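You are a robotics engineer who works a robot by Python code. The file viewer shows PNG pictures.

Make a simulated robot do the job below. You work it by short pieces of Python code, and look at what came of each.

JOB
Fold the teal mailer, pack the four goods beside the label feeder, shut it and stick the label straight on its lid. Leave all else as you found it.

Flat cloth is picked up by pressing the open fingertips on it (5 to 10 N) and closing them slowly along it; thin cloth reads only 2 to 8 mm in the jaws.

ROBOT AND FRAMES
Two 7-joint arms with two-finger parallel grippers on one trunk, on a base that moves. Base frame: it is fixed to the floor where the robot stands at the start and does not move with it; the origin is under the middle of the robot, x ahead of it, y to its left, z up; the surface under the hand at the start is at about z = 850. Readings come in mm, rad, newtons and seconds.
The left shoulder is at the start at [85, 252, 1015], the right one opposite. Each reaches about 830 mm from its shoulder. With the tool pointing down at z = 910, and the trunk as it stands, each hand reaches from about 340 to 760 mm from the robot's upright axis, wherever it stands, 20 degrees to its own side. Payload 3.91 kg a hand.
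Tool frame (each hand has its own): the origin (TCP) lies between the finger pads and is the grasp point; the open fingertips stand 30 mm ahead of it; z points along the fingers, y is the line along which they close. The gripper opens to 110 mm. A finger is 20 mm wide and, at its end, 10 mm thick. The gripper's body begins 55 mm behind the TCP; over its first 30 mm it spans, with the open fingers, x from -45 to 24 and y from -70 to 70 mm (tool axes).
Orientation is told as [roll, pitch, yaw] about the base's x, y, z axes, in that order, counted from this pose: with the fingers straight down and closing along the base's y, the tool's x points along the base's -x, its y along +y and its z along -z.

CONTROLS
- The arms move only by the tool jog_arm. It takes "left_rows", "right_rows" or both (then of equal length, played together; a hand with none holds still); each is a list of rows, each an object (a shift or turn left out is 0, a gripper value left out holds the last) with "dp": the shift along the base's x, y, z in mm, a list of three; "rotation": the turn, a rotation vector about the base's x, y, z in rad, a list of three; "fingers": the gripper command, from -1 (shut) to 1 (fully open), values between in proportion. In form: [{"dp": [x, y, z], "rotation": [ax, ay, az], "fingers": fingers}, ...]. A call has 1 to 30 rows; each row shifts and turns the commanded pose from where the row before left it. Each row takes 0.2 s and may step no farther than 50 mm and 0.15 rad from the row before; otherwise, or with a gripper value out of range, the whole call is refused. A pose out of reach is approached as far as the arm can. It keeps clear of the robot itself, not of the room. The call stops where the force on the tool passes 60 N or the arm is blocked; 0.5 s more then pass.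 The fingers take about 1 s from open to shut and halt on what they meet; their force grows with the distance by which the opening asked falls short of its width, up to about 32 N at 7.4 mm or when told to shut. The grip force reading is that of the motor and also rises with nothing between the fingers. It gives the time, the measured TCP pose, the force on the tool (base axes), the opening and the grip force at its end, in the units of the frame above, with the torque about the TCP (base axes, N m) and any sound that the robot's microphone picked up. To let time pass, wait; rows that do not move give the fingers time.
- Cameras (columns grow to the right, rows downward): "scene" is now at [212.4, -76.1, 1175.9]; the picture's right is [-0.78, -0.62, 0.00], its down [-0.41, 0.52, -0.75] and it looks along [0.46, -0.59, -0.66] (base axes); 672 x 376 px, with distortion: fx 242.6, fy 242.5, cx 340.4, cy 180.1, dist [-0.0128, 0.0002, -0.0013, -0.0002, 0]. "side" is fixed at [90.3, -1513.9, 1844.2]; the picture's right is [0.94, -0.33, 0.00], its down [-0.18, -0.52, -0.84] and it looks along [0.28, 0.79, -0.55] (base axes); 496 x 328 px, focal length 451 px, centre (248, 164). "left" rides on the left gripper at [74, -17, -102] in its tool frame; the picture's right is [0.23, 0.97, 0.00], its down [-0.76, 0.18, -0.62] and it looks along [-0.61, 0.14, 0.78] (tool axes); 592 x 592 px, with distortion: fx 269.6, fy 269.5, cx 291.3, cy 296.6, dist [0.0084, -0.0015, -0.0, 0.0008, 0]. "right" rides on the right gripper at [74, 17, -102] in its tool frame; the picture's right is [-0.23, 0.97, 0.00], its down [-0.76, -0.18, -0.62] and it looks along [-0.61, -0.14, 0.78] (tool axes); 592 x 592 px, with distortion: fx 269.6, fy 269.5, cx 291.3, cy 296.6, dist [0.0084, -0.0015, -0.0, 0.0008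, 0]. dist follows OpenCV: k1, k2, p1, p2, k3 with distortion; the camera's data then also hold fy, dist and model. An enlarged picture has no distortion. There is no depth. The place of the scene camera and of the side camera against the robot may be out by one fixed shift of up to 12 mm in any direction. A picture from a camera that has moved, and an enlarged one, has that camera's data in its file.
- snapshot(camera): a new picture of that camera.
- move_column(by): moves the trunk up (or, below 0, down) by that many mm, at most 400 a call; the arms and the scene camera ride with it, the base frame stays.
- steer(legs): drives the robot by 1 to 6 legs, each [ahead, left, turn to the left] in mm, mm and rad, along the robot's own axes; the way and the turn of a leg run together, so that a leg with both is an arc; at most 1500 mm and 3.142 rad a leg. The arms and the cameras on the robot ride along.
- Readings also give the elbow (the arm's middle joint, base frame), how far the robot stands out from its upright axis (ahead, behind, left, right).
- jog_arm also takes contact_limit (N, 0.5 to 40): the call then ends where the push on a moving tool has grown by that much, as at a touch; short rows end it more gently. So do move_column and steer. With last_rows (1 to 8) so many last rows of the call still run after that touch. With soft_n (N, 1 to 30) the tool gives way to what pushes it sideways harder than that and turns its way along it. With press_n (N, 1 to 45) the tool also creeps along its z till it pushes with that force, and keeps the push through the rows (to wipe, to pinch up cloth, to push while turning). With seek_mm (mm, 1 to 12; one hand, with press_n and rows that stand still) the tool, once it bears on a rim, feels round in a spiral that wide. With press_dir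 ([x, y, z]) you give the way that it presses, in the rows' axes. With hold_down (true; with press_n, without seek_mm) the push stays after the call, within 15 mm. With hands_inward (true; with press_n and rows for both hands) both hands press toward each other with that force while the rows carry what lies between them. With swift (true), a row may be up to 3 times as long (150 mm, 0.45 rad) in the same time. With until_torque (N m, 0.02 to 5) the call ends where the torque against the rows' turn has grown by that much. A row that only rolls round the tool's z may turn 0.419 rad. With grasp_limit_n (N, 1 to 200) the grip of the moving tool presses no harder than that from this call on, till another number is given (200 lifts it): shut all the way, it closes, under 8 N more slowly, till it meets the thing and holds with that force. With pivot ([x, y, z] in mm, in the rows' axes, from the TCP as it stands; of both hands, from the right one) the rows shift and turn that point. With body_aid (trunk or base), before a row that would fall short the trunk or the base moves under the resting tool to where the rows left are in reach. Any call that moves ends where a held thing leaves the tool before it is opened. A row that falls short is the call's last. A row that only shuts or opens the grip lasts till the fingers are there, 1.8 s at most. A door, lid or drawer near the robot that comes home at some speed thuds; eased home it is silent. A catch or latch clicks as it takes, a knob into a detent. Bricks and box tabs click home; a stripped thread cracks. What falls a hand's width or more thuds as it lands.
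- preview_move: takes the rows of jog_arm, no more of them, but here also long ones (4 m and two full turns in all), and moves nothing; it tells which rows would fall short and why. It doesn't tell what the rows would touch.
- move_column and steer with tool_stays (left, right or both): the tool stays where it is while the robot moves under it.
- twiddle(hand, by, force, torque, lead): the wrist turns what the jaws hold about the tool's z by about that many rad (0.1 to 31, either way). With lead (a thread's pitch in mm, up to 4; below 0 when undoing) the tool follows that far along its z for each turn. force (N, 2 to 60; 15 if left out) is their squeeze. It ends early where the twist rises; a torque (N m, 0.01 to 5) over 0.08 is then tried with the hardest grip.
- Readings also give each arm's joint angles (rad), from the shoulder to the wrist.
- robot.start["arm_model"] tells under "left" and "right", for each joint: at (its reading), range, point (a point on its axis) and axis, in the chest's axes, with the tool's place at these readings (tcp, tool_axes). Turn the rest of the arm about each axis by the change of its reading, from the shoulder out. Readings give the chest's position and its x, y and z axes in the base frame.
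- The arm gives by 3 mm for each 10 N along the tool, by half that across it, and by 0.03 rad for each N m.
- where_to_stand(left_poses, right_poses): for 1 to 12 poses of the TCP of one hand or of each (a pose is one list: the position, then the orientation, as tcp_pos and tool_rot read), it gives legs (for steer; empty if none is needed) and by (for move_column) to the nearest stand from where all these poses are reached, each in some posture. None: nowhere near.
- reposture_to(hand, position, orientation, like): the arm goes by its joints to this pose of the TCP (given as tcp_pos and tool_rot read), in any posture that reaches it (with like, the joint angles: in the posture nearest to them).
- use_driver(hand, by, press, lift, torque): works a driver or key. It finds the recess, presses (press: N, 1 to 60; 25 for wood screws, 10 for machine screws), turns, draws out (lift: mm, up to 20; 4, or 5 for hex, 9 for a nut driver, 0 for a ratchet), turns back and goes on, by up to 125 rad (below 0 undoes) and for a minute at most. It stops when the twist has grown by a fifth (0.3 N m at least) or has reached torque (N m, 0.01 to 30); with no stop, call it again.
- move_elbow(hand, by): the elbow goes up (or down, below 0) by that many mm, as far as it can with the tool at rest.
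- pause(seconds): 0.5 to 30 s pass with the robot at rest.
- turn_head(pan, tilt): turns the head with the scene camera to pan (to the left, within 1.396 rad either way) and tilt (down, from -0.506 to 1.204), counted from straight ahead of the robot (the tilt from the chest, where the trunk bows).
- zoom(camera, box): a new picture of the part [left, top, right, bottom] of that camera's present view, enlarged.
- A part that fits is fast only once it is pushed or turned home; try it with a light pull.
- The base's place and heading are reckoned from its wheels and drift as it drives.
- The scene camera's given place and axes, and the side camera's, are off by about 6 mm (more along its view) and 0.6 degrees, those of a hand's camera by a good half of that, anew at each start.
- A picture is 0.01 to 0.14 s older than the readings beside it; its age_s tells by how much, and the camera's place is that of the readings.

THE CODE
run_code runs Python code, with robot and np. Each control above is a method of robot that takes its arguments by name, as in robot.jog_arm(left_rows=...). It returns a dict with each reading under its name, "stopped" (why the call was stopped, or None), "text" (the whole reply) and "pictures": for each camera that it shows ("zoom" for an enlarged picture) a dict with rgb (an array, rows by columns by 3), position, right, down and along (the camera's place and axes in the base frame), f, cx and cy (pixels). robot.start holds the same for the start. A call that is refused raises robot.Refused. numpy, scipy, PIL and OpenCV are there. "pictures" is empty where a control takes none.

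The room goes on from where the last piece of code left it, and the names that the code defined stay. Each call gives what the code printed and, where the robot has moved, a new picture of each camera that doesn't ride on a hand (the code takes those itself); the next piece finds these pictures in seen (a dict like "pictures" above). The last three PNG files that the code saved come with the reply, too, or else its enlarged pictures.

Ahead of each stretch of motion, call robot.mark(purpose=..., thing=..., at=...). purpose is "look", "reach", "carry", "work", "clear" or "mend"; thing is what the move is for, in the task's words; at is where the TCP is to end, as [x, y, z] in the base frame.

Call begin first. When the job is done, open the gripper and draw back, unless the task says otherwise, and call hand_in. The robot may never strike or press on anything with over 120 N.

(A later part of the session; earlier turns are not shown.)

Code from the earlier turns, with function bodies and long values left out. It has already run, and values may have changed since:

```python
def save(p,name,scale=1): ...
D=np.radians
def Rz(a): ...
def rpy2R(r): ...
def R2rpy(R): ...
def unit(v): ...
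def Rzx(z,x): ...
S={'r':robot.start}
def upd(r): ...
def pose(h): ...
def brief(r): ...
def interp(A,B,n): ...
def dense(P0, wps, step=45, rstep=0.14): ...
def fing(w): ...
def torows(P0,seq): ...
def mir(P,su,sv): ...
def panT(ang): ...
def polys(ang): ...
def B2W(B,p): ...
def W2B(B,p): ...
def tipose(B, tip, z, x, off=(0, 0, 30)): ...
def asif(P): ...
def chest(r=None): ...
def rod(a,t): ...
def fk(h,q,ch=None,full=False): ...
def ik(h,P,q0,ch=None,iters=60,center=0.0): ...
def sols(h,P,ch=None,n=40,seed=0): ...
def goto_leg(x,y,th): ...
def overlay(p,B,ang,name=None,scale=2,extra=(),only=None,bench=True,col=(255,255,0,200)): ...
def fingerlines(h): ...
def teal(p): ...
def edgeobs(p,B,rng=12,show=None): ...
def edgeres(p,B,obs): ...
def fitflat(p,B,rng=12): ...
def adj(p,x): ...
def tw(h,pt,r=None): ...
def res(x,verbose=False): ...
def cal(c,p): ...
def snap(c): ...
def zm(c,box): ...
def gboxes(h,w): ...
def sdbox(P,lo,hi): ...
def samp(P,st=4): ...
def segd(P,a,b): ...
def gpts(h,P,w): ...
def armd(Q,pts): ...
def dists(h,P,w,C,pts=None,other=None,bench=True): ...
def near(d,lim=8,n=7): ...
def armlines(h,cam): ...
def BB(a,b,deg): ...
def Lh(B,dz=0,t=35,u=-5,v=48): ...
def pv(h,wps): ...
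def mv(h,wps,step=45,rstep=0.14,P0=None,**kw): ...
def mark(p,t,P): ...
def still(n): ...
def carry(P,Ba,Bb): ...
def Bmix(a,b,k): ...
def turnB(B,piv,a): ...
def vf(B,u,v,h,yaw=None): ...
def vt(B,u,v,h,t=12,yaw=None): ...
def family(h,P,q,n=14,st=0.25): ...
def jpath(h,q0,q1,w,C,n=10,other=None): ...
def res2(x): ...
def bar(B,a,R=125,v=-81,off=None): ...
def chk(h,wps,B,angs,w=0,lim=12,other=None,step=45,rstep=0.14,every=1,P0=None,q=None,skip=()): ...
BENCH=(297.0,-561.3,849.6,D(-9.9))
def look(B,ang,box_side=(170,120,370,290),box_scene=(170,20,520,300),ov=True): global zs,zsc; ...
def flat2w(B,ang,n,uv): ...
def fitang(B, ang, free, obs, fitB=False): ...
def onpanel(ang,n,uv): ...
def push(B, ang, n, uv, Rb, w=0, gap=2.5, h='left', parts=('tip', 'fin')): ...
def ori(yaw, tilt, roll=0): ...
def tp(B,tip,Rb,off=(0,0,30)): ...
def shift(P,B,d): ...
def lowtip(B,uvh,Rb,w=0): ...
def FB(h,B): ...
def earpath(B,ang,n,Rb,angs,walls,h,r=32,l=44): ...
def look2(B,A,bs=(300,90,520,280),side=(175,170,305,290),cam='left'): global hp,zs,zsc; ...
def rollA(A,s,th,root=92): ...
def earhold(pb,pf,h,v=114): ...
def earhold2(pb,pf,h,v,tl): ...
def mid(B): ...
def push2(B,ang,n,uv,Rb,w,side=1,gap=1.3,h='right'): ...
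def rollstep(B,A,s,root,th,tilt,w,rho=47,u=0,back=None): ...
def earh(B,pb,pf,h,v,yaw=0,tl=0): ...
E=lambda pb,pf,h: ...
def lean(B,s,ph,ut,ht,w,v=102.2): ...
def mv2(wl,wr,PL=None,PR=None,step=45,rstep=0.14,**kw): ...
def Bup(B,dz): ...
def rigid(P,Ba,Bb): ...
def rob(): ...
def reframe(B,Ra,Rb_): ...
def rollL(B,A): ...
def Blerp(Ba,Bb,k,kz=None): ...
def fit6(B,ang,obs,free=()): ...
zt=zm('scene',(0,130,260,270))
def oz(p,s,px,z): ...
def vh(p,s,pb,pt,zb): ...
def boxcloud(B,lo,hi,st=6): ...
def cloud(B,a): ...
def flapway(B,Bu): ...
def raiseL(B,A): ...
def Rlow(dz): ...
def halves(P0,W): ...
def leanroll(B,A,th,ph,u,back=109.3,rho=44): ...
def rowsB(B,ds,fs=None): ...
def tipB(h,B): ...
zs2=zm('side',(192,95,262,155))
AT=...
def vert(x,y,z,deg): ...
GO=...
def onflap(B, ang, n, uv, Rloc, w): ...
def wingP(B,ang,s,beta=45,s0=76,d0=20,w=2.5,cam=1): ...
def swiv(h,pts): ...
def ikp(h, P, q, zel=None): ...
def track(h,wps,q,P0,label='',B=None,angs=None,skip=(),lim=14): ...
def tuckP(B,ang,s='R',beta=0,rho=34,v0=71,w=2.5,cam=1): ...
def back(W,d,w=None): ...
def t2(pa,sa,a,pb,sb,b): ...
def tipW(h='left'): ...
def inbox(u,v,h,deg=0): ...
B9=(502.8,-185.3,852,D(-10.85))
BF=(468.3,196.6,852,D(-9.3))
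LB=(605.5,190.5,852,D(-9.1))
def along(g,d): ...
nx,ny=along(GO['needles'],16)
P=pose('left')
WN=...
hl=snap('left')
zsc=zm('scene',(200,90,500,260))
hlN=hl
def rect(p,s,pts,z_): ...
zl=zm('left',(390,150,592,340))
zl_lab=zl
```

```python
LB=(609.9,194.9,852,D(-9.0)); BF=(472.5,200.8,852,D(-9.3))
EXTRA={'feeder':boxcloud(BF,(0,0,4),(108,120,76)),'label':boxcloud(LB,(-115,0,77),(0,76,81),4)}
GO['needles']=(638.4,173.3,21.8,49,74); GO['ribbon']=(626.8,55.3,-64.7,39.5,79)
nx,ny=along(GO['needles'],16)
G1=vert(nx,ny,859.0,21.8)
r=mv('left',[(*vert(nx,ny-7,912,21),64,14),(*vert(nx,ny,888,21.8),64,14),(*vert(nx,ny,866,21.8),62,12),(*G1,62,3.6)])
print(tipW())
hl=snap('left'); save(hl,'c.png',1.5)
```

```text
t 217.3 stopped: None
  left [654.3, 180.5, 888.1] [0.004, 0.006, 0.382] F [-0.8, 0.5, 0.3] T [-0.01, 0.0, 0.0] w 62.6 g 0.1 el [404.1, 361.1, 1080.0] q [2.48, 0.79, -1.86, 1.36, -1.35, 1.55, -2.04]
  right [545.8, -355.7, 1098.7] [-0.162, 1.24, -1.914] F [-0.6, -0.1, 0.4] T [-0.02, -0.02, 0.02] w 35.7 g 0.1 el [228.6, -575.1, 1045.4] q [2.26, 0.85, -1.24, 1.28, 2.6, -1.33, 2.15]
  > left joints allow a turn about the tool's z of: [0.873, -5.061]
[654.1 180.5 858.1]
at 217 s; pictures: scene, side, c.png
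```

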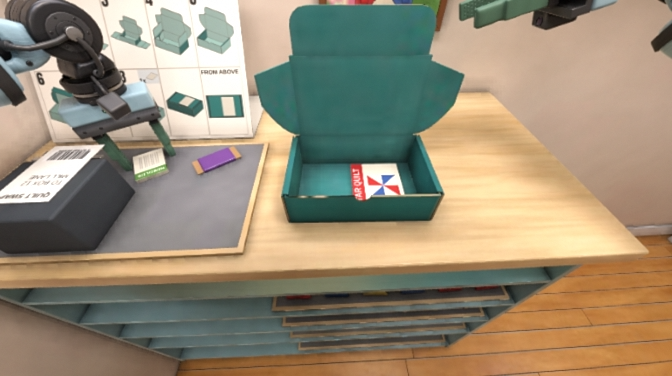

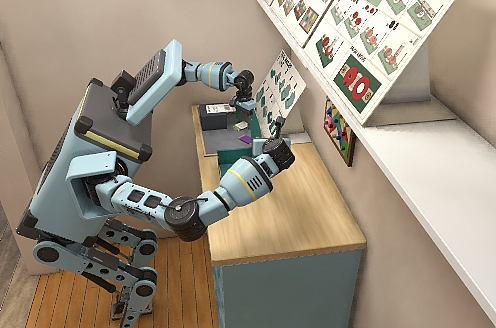

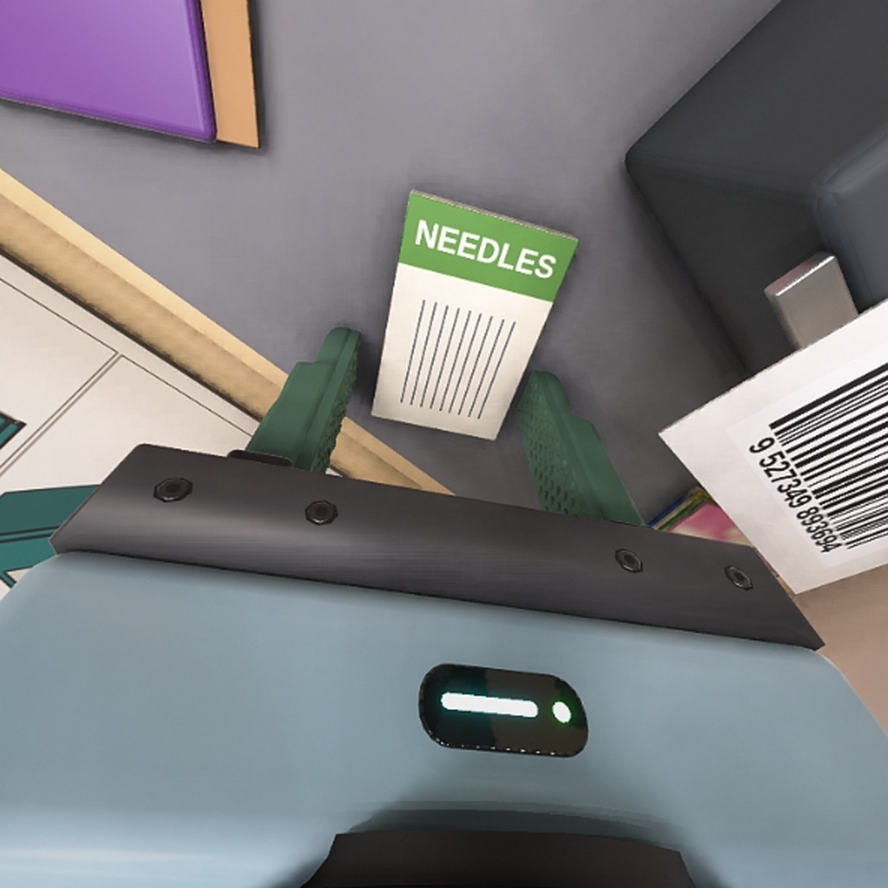

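```python
zlab2=zm('left',(420,150,592,420))
r=mv('left',[(*G1,54),(*G1,0),(*G1,0),(*G1,0)],P0=G1,grasp_limit_n=14)
print(S['r']['left_width'])
if 44<S['r']['left_width']<52:
    mark('carry','needles pack',inbox(2,50,2))
    WC=[(*vert(nx+2,ny-6,872,21.8),None,8),(*vert(nx,ny-26,905,21),None,20),(*inbox(45,310,86,24),None,32),(*inbox(4,220,92,12),None,36),(*inbox(-3,120,90,3),None,36),(*inbox(1,58,78,0),None,26),(*inbox(2,50,55,0),None,16)]
    r=mv('left',WC,P0=G1); tipB('left',B9)
    hl=snap('left'); overlay(hl,B9,AT,'c.png',1.5,bench=False,only=['base','front','inL','inR','back'])
```

```text
t 218.9 stopped: None
  left [654.4, 180.4, 888.1] [0.004, 0.006, 0.382] F [0.1, -0.2, 0.0] T [0.0, 0.02, 0.01] w 49.3 g 11.7 el [404.1, 361.1, 1080.0] q [2.48, 0.79, -1.86, 1.36, -1.35, 1.55, -2.04]
  right [545.9, -355.7, 1098.7] [-0.162, 1.24, -1.914] F [0.0, 0.6, -0.3] T [-0.03, 0.0, 0.0] w 35.7 g 0.0 el [228.6, -575.1, 1045.4] q [2.26, 0.85, -1.24, 1.28, 2.6, -1.33, 2.15]
  > left joints allow a turn about the tool's z of: [0.873, -5.061]
49.3
t 222.9 stopped: None
  left [512.1, -137.1, 934.7] [0.005, 0.0, -0.187] F [0.4, -0.3, 1.0] T [0.01, -0.02, -0.02] w 49.3 g 11.7 el [437.5, 162.2, 1122.2] q [2.52, 0.17, -1.7, 1.44, -1.23, 1.55, -1.91]
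  right [546.0, -355.8, 1098.7] [-0.162, 1.24, -1.916] F [-0.1, -0.4, 0.0] T [-0.02, 0.03, -0.02] w 35.7 g 0.1 el [231.4, -575.0, 1045.0] q [2.26, 0.85, -1.24, 1.29, 2.6, -1.32, 2.15]
  > left joints allow a turn about the tool's z of: [1.047, -5.236]
left tip [ 0.1 49.2 52.7] palm edge [-23.4  48.8 137.7] F [ 0.4 -0.2  1. ] T [ 0.01 -0.02 -0.02] w 49.3
at 223 s; pictures: scene, side, c.png
```

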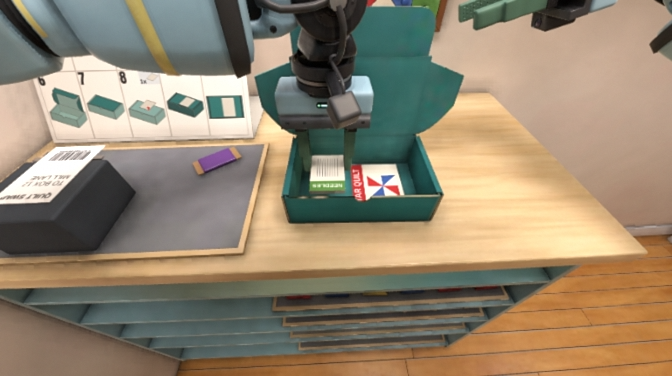

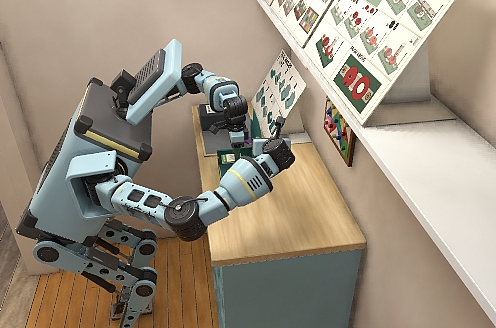

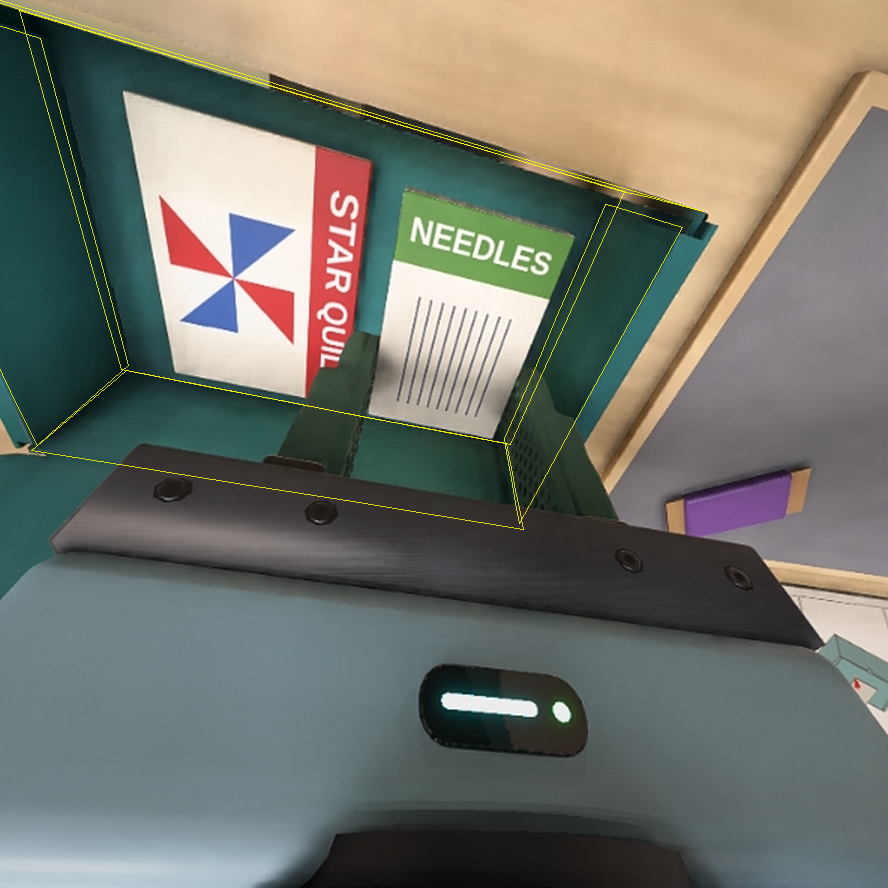

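```python
r=mv('left',[(*inbox(4,51,28),None,16),(*inbox(4.5,51,8),None,10)],P0=WC[-1][:2])
r=mv('left',[inbox(4.5,51,-2)],P0=inbox(4.5,51,8),step=1.5,contact_limit=2.5); tipB('left',B9)
for px in [(830,76),(520,97)]: p=oz(zs2,2.2,px,850); print(p.round(0),W2B(BENCH,p).round(0))
GO['bundle']=(666,346,9.7,73,74); bx,by=GO['bundle'][:2]
WBd=[(*inbox(3,51,30),57,15),(*inbox(-2,56,76),57,25),(*inbox(-8,140,98,4),70,40),(*inbox(15,260,104,12),85,44),(*vert(650,190,962,9),90,44),(*vert(bx-2,by-25,950,9.7),92,40)]
q=track('left',[w_[:3] for w_ in WBd]+[(*vert(bx,by,900,9.7),90),(*vert(bx,by,859,9.7),90)],np.array(S['r']['left_joint angles']),pose('left'),'L',B9,[AT]*8,lim=25)
print(pv('left',WBd+[vert(bx,by,859,9.7)]))
```

```text
t 224.4 stopped: None
  left [518.1, -135.6, 889.2] [0.004, 0.0, -0.187] F [0.4, 0.8, -0.7] T [-0.01, -0.04, 0.01] w 49.3 g 11.7 el [444.2, 164.1, 1102.6] q [2.47, 0.18, -1.76, 1.47, -1.28, 1.47, -1.9]
  right [545.8, -355.7, 1098.8] [-0.162, 1.24, -1.914] F [-1.1, -0.7, -1.0] T [0.0, -0.02, 0.0] w 35.7 g 0.1 el [233.6, -576.5, 1045.9] q [2.26, 0.85, -1.24, 1.28, 2.6, -1.33, 2.15]
  > left joints allow a turn about the tool's z of: [1.047, -5.236]
t 226.1 stopped: stopped in row 6 (left hand): the force on the tool changed by as much as was asked; the commanded pose now lies on the row's line, as far along as the tool got
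  left [518.2, -134.2, 883.2] [0.004, 0.0, -0.187] F [-0.3, -0.7, 0.2] T [-0.02, 0.02, 0.03] w 49.3 g 12.2 el [443.4, 162.1, 1097.8] q [2.46, 0.18, -1.76, 1.48, -1.29, 1.46, -1.9]
  right [545.9, -355.7, 1098.7] [-0.162, 1.24, -1.916] F [0.5, 0.4, 0.7] T [0.01, -0.03, 0.02] w 35.7 g 0.1 el [233.6, -576.5, 1045.9] q [2.26, 0.85, -1.24, 1.29, 2.6, -1.33, 2.15]
  > left joints allow a turn about the tool's z of: [1.047, -5.236]
  > stopped in row 6 (left hand): the force on the tool changed by as much as was asked; the commanded pose now lies on the row's line, as far along as the tool got
left tip [ 5.5 53.2  1.2] palm edge [-18.   52.8  86.2] F [-0.2 -0.7  0.2] T [-0.02  0.02  0.03] w 49.3
[767. 417. 850.] [ 295. 1044.    0.]
[641. 442. 850.] [ 166. 1047.    0.]
L 0 q [2.5, 0.2, -1.7, 1.5, -1.3, 1.5, -1.9] sw 106 el [ 18. 739. 264.]  fin+/inL:5 fin+/stripL:5 wrist/tuck:9 fin+/eBL:10 tip+/inL:10
L 1 q [2.6, 0.2, -1.7, 1.4, -1.2, 1.6, -1.9] sw 106 el [ 10. 743. 286.]  tip+/inL:14 tip+/stripL:14 tip+/sideL:17 tip+/eFL:25
L 2 q [2.6, 0.4, -1.7, 1.6, -1.2, 1.6, -1.9] sw 104 el [-11. 818. 295.]  
L 3 q [2.6, 0.7, -1.7, 1.6, -1.2, 1.7, -2.0] sw 99 el [-46. 894. 283.]  
L 4 q [2.6, 0.8, -1.8, 1.3, -1.3, 1.8, -2.3] sw 96 el [-60. 919. 270.]  
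L 5 q [2.6, 0.9, -1.8, 1.1, -1.4, 1.8, -2.6] sw 93 el [-90. 957. 253.]  
L 6 q [2.5, 1.0, -1.8, 1.1, -1.4, 1.7, -2.7] sw 95 el [-98. 970. 232.]  
L 7 q [2.5, 1.0, -1.9, 1.2, -1.4, 1.6, -2.6] sw 97 el [-100.  975.  217.]  tip+/bench:9 tip-/bench:9
every row is in reach
at 226 s; pictures: scene, side
```

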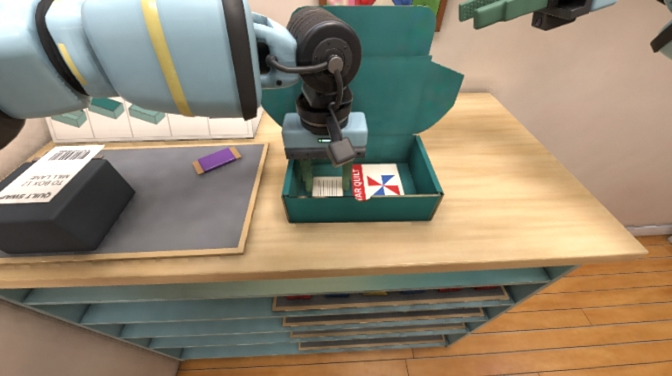

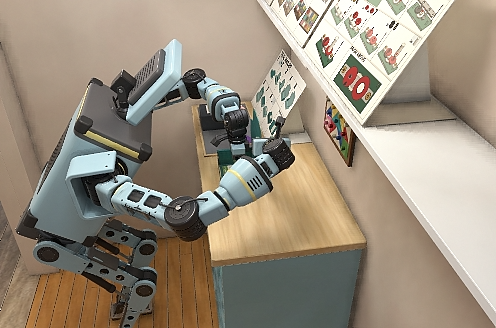

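```python
zw=zm('side',(40,150,260,300)); save(zw,'a.png',2)
zw2=zm('scene',(0,230,260,376)); save(zw2,'b.png',1.5)
```

```text
at 226 s; pictures: a.png, b.png
```

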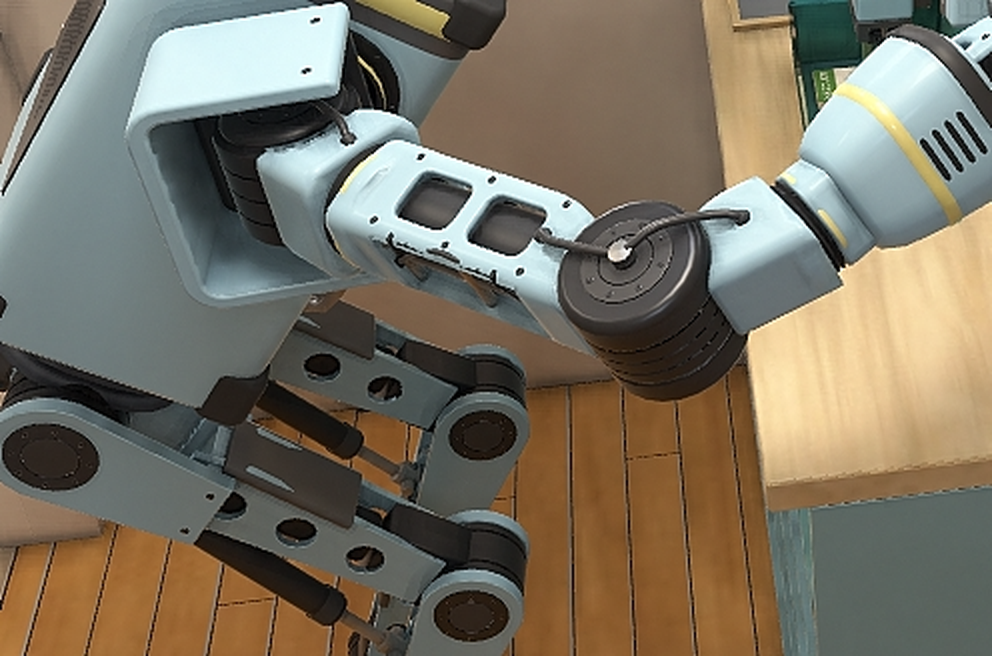

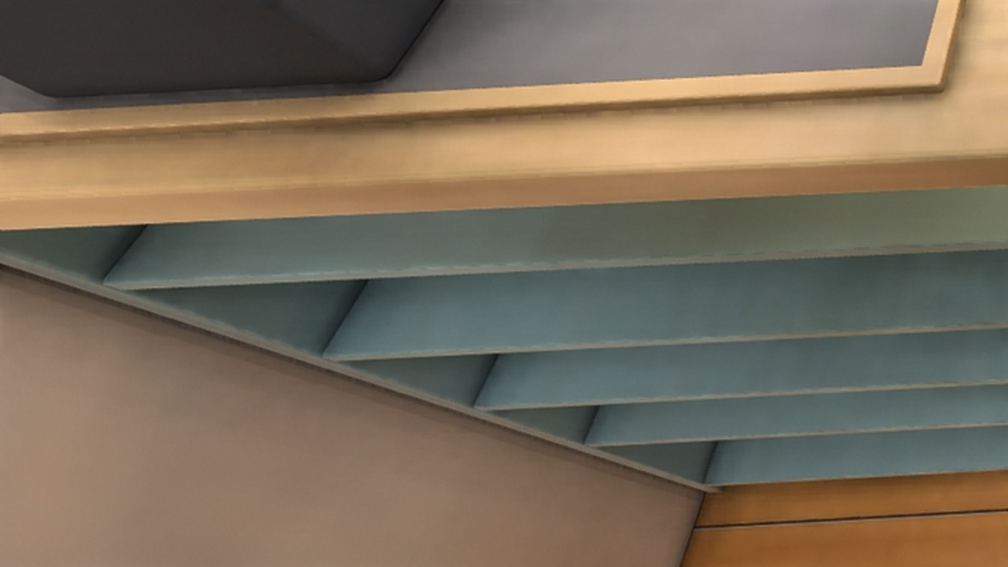

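```python
for px in [(530,388),(610,380),(745,365)]: print(W2B(BENCH,oz(zw,2,px,0)).round(0))
for px in [(705,492),(680,566)]: print(W2B(BENCH,oz(zw2,1.5,px,0)).round(0))
```

```text
[-258. 1064. -850.]
[-152. 1062. -850.]
[  31. 1061. -850.]
[  37. 1061. -850.]
[ -22. 1061. -850.]
at 226 s; pictures: none, as the robot has not moved
```

```python
P=pose('left')
mark('clear','needles pack',inbox(-2,56,76))
r=mv('left',[(*P,55.5),(*P,55.5),(*inbox(4,52,30),55.5,15),(*inbox(-2,56,76),55.5,25)])
mark('reach','fabric bundle',vert(bx,by,859,9.7))
WBd=[(*inbox(-8,140,98,4),70,40),(*inbox(15,260,104,12),85,44),(*vert(652,190,962,9),90,44),(*vert(bx-2,by-30,952,9.7),92,34)]
r=mv('left',WBd,P0=inbox(-2,56,76))
print(tipW(),'elbow',W2B(BENCH,S['r']['left_elbow']).round(0))
hl=snap('left'); save(hl,'c.png',2); hlB=hl
```

```text
t 228.0 stopped: None
  left [509.7, -132.6, 958.8] [0.004, 0.0, -0.187] F [-0.3, -0.5, 0.0] T [-0.04, 0.03, 0.0] w 55.2 g 0.1 el [434.7, 168.9, 1133.3] q [2.56, 0.18, -1.68, 1.44, -1.2, 1.59, -1.91]
  right [545.8, -355.7, 1098.7] [-0.162, 1.24, -1.914] F [-0.7, -0.1, 0.5] T [0.01, 0.0, -0.01] w 35.7 g 0.0 el [233.6, -576.5, 1045.9] q [2.26, 0.85, -1.24, 1.28, 2.6, -1.32, 2.15]
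  > left joints allow a turn about the tool's z of: [1.047, -5.061]
t 231.3 stopped: None
  left [663.0, 315.7, 981.1] [-0.005, -0.002, 0.166] F [0.4, -0.5, -0.2] T [-0.01, -0.01, -0.03] w 92.3 g 0.1 el [369.9, 395.8, 1103.0] q [2.61, 0.92, -1.81, 1.12, -1.38, 1.78, -2.61]
  right [545.9, -356.0, 1098.8] [-0.162, 1.24, -1.914] F [-0.4, -0.8, 0.1] T [0.01, 0.0, 0.03] w 35.7 g 0.0 el [232.2, -574.9, 1045.4] q [2.26, 0.85, -1.24, 1.29, 2.6, -1.32, 2.15]
  > left joints allow a turn about the tool's z of: [0.349, -5.585]
[663.1 315.6 951.1] elbow [-93. 955. 253.]
at 231 s; pictures: scene, side, c.png
```

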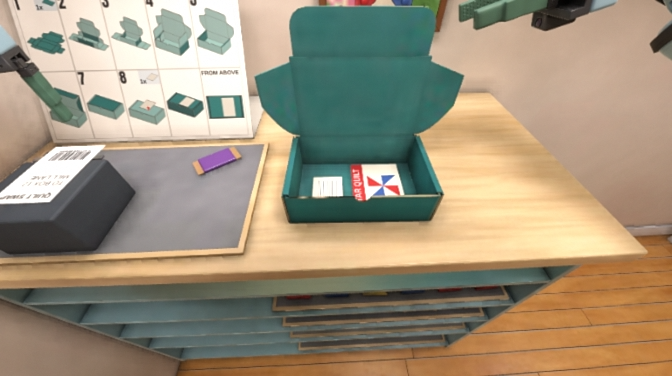

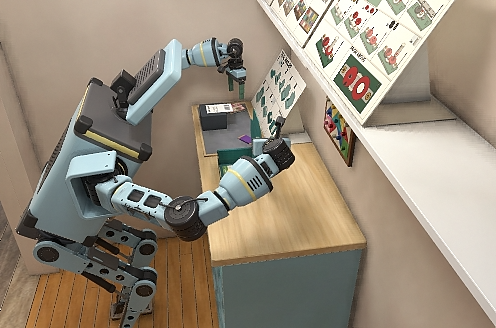

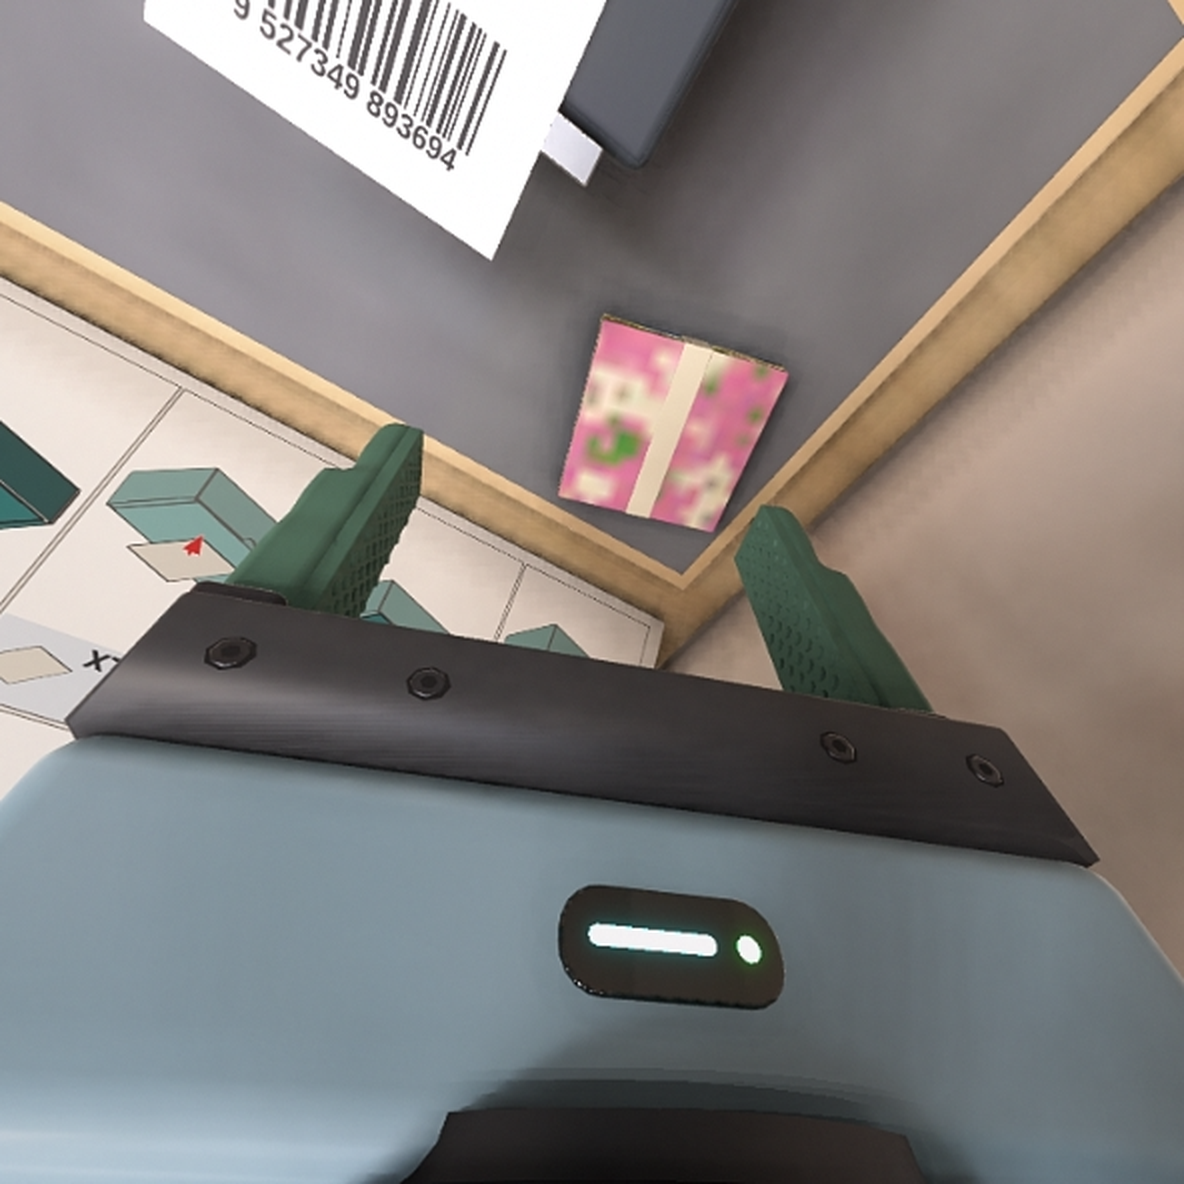

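```python
print(t2(hl,2,(788,374),hlN,2,(1014,624)))
print('label',t2(hl,2,(493,261),hlN,2,(941,618)),t2(hl,2,(144,20),hlN,2,(803,477)))
print('bar',t2(hl,2,(587,186),zl_lab,2,(746,894)),t2(hl,2,(603,150),zl_lab,2,(823,850)))
C=rect(hl,2,[(602,321),(788,374),(712,531),(558,496)],867)
print('mat corner',oz(hl,2,(683,575),856.5).round(1),W2B(BENCH,oz(hl,2,(683,575),856.5)).round(0))
zl=zm('left',(130,0,330,140)); save(zl,'a.png',1.6)
```

```text
(array([624.3, 380.3, 865.3]), array([0.1, 0.1]))
label (array([621.5, 269.5, 931. ]), array([0.2, 0.2])) (array([609.4, 194.8, 931.8]), array([0.2, 0.2]))
bar (array([599.6, 284.9, 930.6]), array([0.4, 0.4])) (array([592.3, 285.7, 930.8]), array([0.2, 0.2]))
[[635.1, 305.8], [624.2, 379.6], [697.1, 390.1], [708.4, 316.8]] c [666.2 348.1 867. ] [np.float64(74.2), np.float64(74.6), np.float64(73.6), np.float64(74.2)] dir 8.4
mat corner [731.4 395.5 856.5] [ 263. 1017.    7.]
at 231 s; pictures: a.png
```

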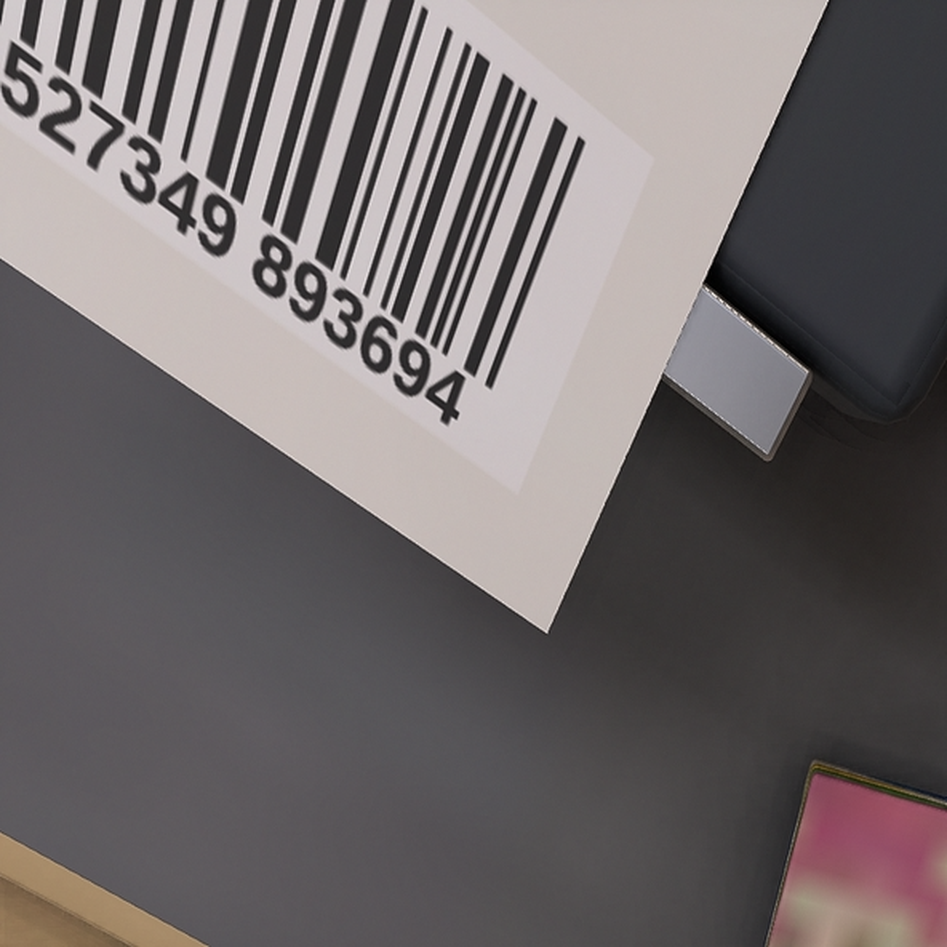

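```python
bx,by=666.4,348.2; G1=vert(bx,by,859.6,8.5)
r=mv('left',[(*vert(bx,by-10,925,8.8),90,17),(*vert(bx,by,893,8.5),88,17),(*vert(bx,by,868,8.5),88,12),(*G1,88,4.2)])
print(tipW(),'elbow',W2B(BENCH,S['r']['left_elbow']).round(0))
hl=snap('left'); save(hl,'c.png',1.5); hlB2=hl
```

```text
t 233.7 stopped: None
  left [666.7, 347.3, 889.3] [0.006, 0.001, 0.149] F [0.0, -1.1, 0.4] T [0.02, 0.01, -0.02] w 88.1 g 0.0 el [366.9, 412.5, 1063.7] q [2.45, 1.0, -1.82, 1.16, -1.44, 1.62, -2.67]
  right [546.0, -355.6, 1098.7] [-0.162, 1.24, -1.916] F [0.5, -0.1, -0.2] T [-0.04, -0.01, -0.01] w 35.7 g 0.1 el [232.2, -574.9, 1045.4] q [2.26, 0.85, -1.24, 1.29, 2.6, -1.32, 2.15]
  > left joints allow a turn about the tool's z of: [0.349, -5.76]
[666.6 347.5 859.3] elbow [-99. 971. 214.]
at 234 s; pictures: scene, side, c.png
```

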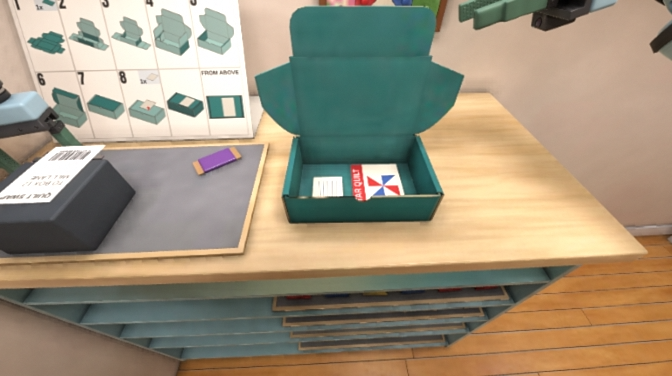

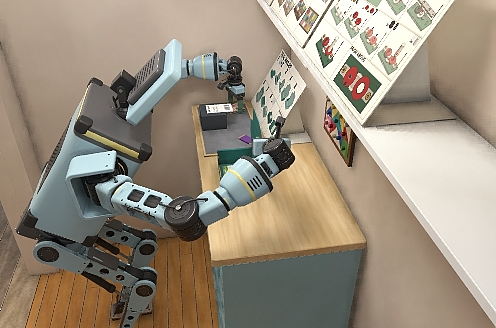

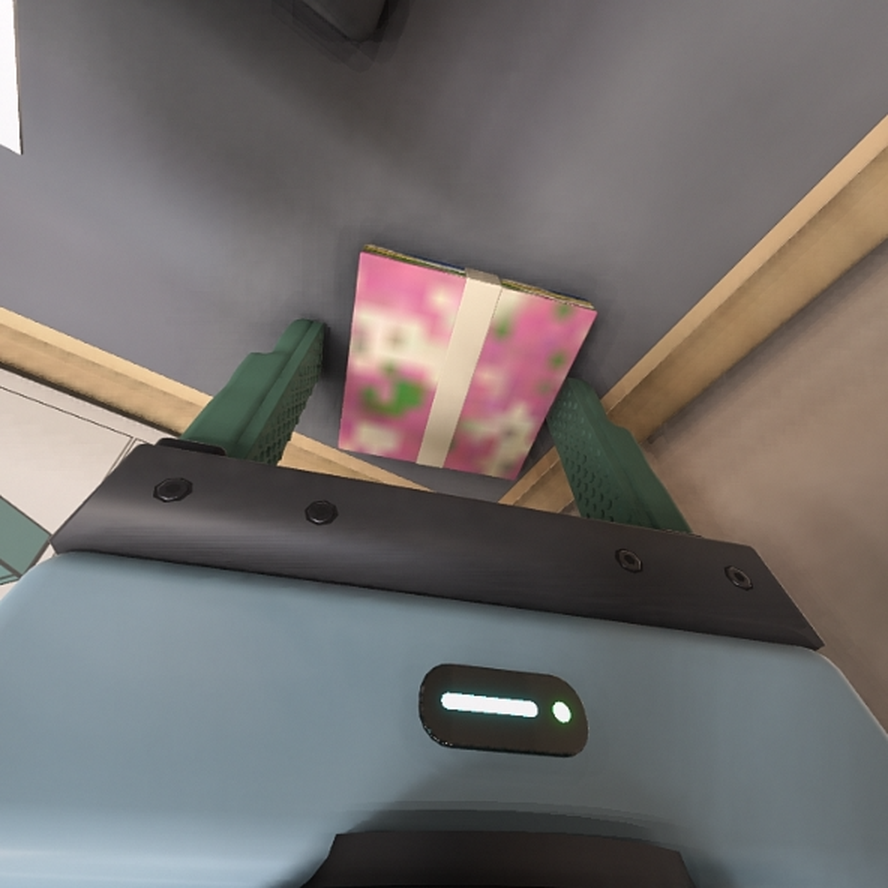

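```python
r=mv('left',[(*G1,79),(*G1,0),(*G1,0),(*G1,0)],P0=G1,grasp_limit_n=14)
print(S['r']['left_width'])
if 66<S['r']['left_width']<80:
    mark('carry','fabric bundle',inbox(1,-33,7))
    WC=[(*vert(bx,by,874,8.5),None,8),(*vert(bx+1,by-4,920,8.5),None,23),(*vert(bx,by-35,958,8.5),None,27),(*vert(650,190,966,7),None,42),(*inbox(15,250,104,10),None,44),(*inbox(-8,120,98,3),None,45),(*inbox(-4,-5,90,0),None,42),(*inbox(1,-32,62,0),None,20)]
    r=mv('left',WC,P0=G1); tipB('left',B9)
    hl=snap('left'); overlay(hl,B9,AT,'c.png',1.5,bench=False,only=['base','front','inL','inR','back'])
```

```text
t 235.2 stopped: None
  left [666.6, 347.3, 889.4] [0.006, 0.001, 0.149] F [-0.5, 0.0, 0.8] T [-0.01, 0.0, 0.01] w 74.1 g 11.9 el [366.9, 412.5, 1063.7] q [2.45, 1.0, -1.82, 1.16, -1.44, 1.62, -2.67]
  right [545.9, -355.7, 1098.7] [-0.162, 1.24, -1.914] F [-0.1, -0.1, 0.9] T [-0.01, 0.01, 0.01] w 35.7 g 0.0 el [232.2, -574.9, 1045.4] q [2.26, 0.85, -1.24, 1.29, 2.6, -1.32, 2.15]
  > left joints allow a turn about the tool's z of: [0.349, -5.76]
74.1
t 240.1 stopped: None
  left [495.9, -217.6, 946.3] [0.007, 0.006, -0.189] F [0.7, 0.1, -0.6] T [-0.03, 0.03, 0.01] w 74.1 g 11.5 el [421.7, 78.9, 1123.6] q [2.52, -0.08, -1.68, 1.17, -1.2, 1.59, -1.92]
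  right [545.8, -355.7, 1098.8] [-0.162, 1.24, -1.914] F [-0.4, 0.0, -0.2] T [0.02, -0.01, 0.0] w 35.7 g 0.0 el [232.1, -576.4, 1044.5] q [2.26, 0.85, -1.24, 1.29, 2.6, -1.32, 2.15]
  > left joints allow a turn about the tool's z of: [1.047, -4.014]
left tip [ -0.9 -32.8  64.3] palm edge [-23.9 -33.4 149.4] F [ 0.7  0.2 -0.6] T [-0.04  0.02  0.01] w 74.1
at 240 s; pictures: scene, side, c.png
```

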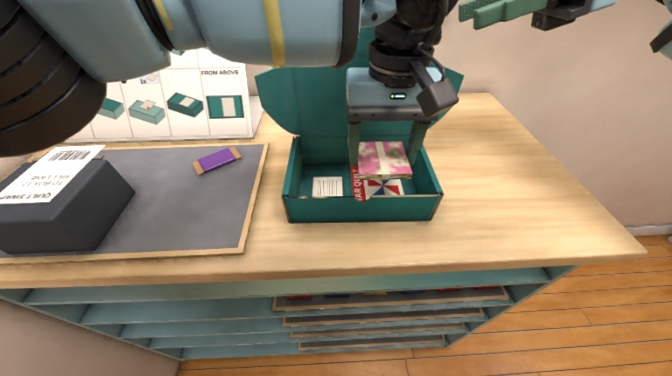

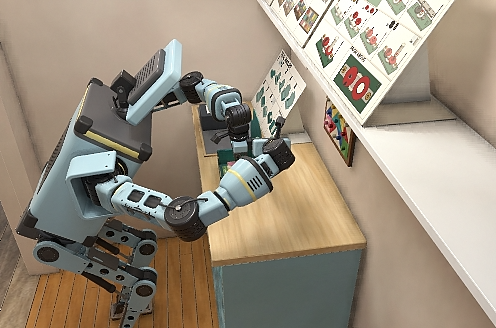

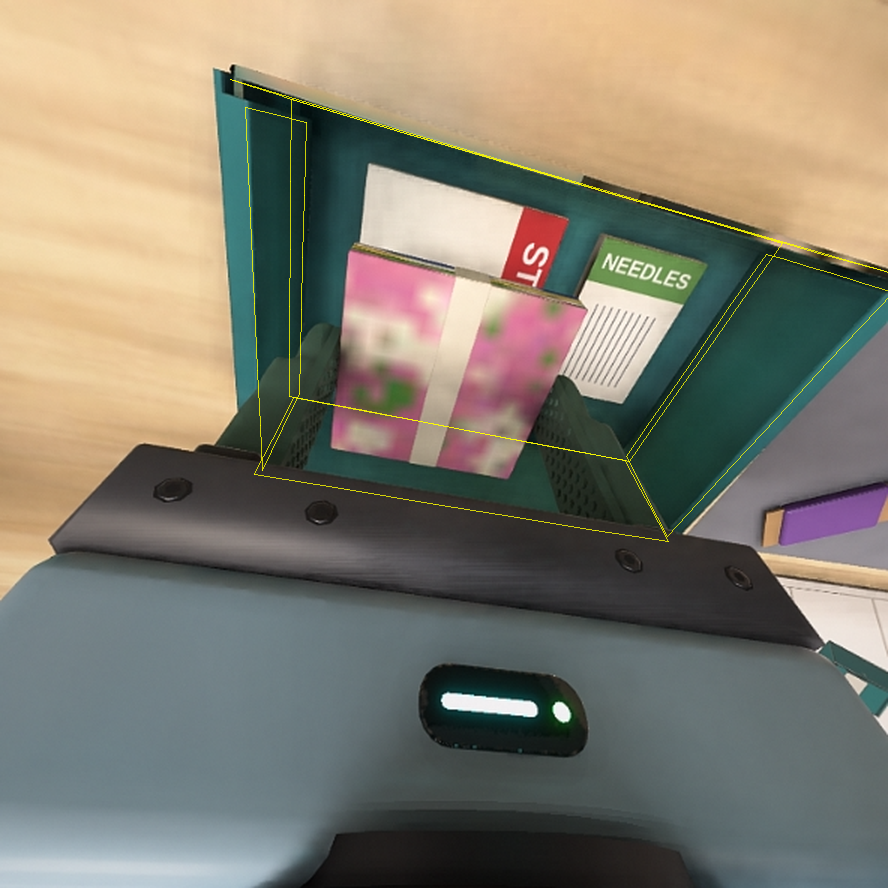

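```python
r=mv('left',[(*inbox(2,-32,34),None,15),(*inbox(2,-32,11),None,12)],P0=WC[-1][:2])
r=mv('left',[inbox(2,-32,1)],P0=inbox(2,-32,11),step=1.5,contact_limit=2.5); tipB('left',B9)
rx,ry=626.8,55.3
WRb=[(*inbox(0,-32,34),82,14),(*inbox(-4,-26,76),82,22),(*inbox(-18,60,92,30),70,40),(*inbox(-14,150,92,65),60,40),(*inbox(30,235,86,100),56,40),(*vert(rx,ry+2,905,115.3),56,30)]
chk('left',[w_[:3] for w_ in WRb]+[(*vert(rx,ry,858,115.3),54)],B9,AT,w=82,lim=22,every=2,other=('right',pose('right'),36)); print(len(dense(pose('left'),WRb)))
```

```text
t 241.3 stopped: None
  left [499.2, -219.9, 893.2] [0.009, 0.008, -0.189] F [0.6, 0.1, -1.1] T [0.01, -0.01, 0.0] w 74.1 g 11.6 el [429.7, 76.5, 1095.2] q [2.44, -0.08, -1.73, 1.21, -1.26, 1.51, -1.9]
  right [546.0, -355.7, 1098.7] [-0.162, 1.24, -1.916] F [-0.1, -0.1, -0.3] T [-0.01, 0.0, 0.03] w 35.7 g 0.0 el [232.1, -576.4, 1044.5] q [2.26, 0.85, -1.24, 1.29, 2.6, -1.32, 2.15]
  > left joints allow a turn about the tool's z of: [1.047, -3.84]
t 242.6 stopped: stopped in row 4 (left hand): the force on the tool changed by as much as was asked; the commanded pose now lies on the row's line, as far along as the tool got
  left [497.6, -218.4, 890.1] [0.007, 0.005, -0.188] F [-0.5, -0.1, -0.3] T [-0.01, -0.04, 0.05] w 74.1 g 11.4 el [430.4, 78.6, 1095.8] q [2.44, -0.07, -1.73, 1.22, -1.26, 1.5, -1.9]
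  right [545.9, -355.7, 1098.7] [-0.162, 1.24, -1.916] F [-0.3, 0.9, 0.6] T [0.01, 0.0, -0.01] w 35.7 g 0.0 el [232.1, -576.4, 1044.5] q [2.26, 0.85, -1.24, 1.29, 2.6, -1.32, 2.15]
  > left joints allow a turn about the tool's z of: [1.047, -4.189]
  > stopped in row 4 (left hand): the force on the tool changed by as much as was asked; the commanded pose now lies on the row's line, as far along as the tool got
left tip [  1.  -33.3   8.1] palm edge [-22.1 -33.9  93.2] F [-0.5 -0.2 -0.3] T [-0.   -0.04  0.05] w 74.1
1 [  0. -32.  34.] q [2.5, -0.1, -1.7, 1.2, -1.2, 1.5, -1.9]  fin-/stripR:12 fin-/inR:12 wrist/tuck:12 tip-/inR:17 tip-/stripR:17 fin-/eFR:18
2 [ -4. -26.  76.] q [2.5, -0.0, -1.7, 1.2, -1.2, 1.6, -1.9]  
4 [-11.  17.  84.] q [2.6, 0.1, -1.7, 1.4, -1.2, 1.6, -1.6]  
6 [-18.  60.  92.] q [2.6, 0.2, -1.7, 1.5, -1.1, 1.6, -1.4]  
8 [-16.  96.  92.] q [2.6, 0.3, -1.7, 1.6, -1.1, 1.5, -1.2]  
10 [-15. 132.  92.] q [2.7, 0.4, -1.8, 1.6, -1.1, 1.5, -1.0]  body/wingL:21
11 [-14. 150.  92.] q [2.7, 0.4, -1.8, 1.7, -1.1, 1.5, -0.9]  body/wingL:21
12 [ -5. 167.  91.] q [2.7, 0.5, -1.8, 1.7, -1.1, 1.5, -0.8]  body/wingL:19
14 [ 12. 201.  88.] q [2.7, 0.5, -1.9, 1.6, -1.1, 1.5, -0.6]  
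16 [ 30. 235.  86.] q [2.7, 0.6, -1.9, 1.6, -1.1, 1.5, -0.5]  
18 [ 53. 248.  70.] q [2.7, 0.6, -2.0, 1.5, -1.1, 1.5, -0.4]  
20 [ 76. 262.  53.] q [2.7, 0.5, -2.0, 1.4, -1.1, 1.5, -0.2]  
22 [ 76. 260.   6.] q [2.6, 0.5, -2.0, 1.4, -1.2, 1.4, -0.2]  tip+/bench:8 tip-/bench:8
22
at 243 s; pictures: scene, side
```

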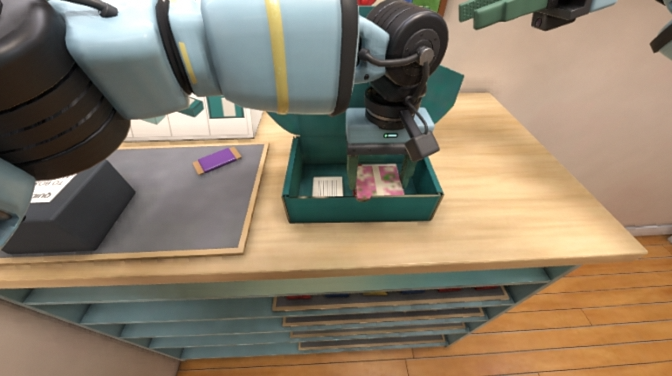

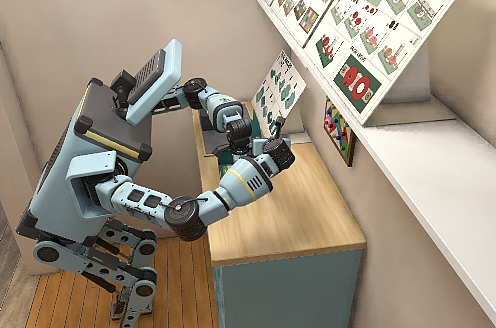

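```python
P=pose('left')
mark('clear','fabric bundle',inbox(-4,-26,76))
r=mv('left',[(*P,82),(*P,82)]+WRb[:2])
mark('reach','ribbon card',vert(rx,ry,858,115.3))
r=mv('left',WRb[2:],P0=WRb[1][:2]); print(tipW())
hl=snap('left'); save(hl,'c.png',2)
```

```text
t 244.6 stopped: None
  left [492.9, -209.8, 960.4] [-0.002, -0.002, -0.189] F [-0.7, -0.3, 0.8] T [0.0, 0.04, 0.02] w 82.3 g 0.0 el [422.1, 91.7, 1127.7] q [2.54, -0.05, -1.65, 1.21, -1.21, 1.61, -1.9]
  right [546.0, -355.7, 1098.6] [-0.164, 1.24, -1.916] F [-0.2, -0.3, -0.3] T [0.0, 0.01, 0.01] w 35.7 g 0.1 el [232.1, -576.4, 1044.5] q [2.26, 0.85, -1.24, 1.29, 2.6, -1.32, 2.15]
  > left joints allow a turn about the tool's z of: [1.047, -4.189]
t 248.6 stopped: None
  left [627.0, 58.8, 935.1] [-0.002, 0.002, 2.017] F [-0.4, 0.3, -0.5] T [0.0, -0.03, -0.02] w 56.2 g 0.1 el [422.0, 289.5, 1127.7] q [2.61, 0.55, -1.92, 1.39, -1.2, 1.53, -0.19]
  right [546.0, -355.6, 1098.7] [-0.162, 1.24, -1.914] F [-0.1, -0.2, -0.3] T [-0.02, 0.0, 0.01] w 35.7 g 0.0 el [233.2, -576.2, 1041.3] q [2.27, 0.85, -1.24, 1.28, 2.6, -1.33, 2.15]
  > left joints allow a turn about the tool's z of: [2.793, -3.316]
[627.1  58.8 905.1]
at 249 s; pictures: scene, side, c.png
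```

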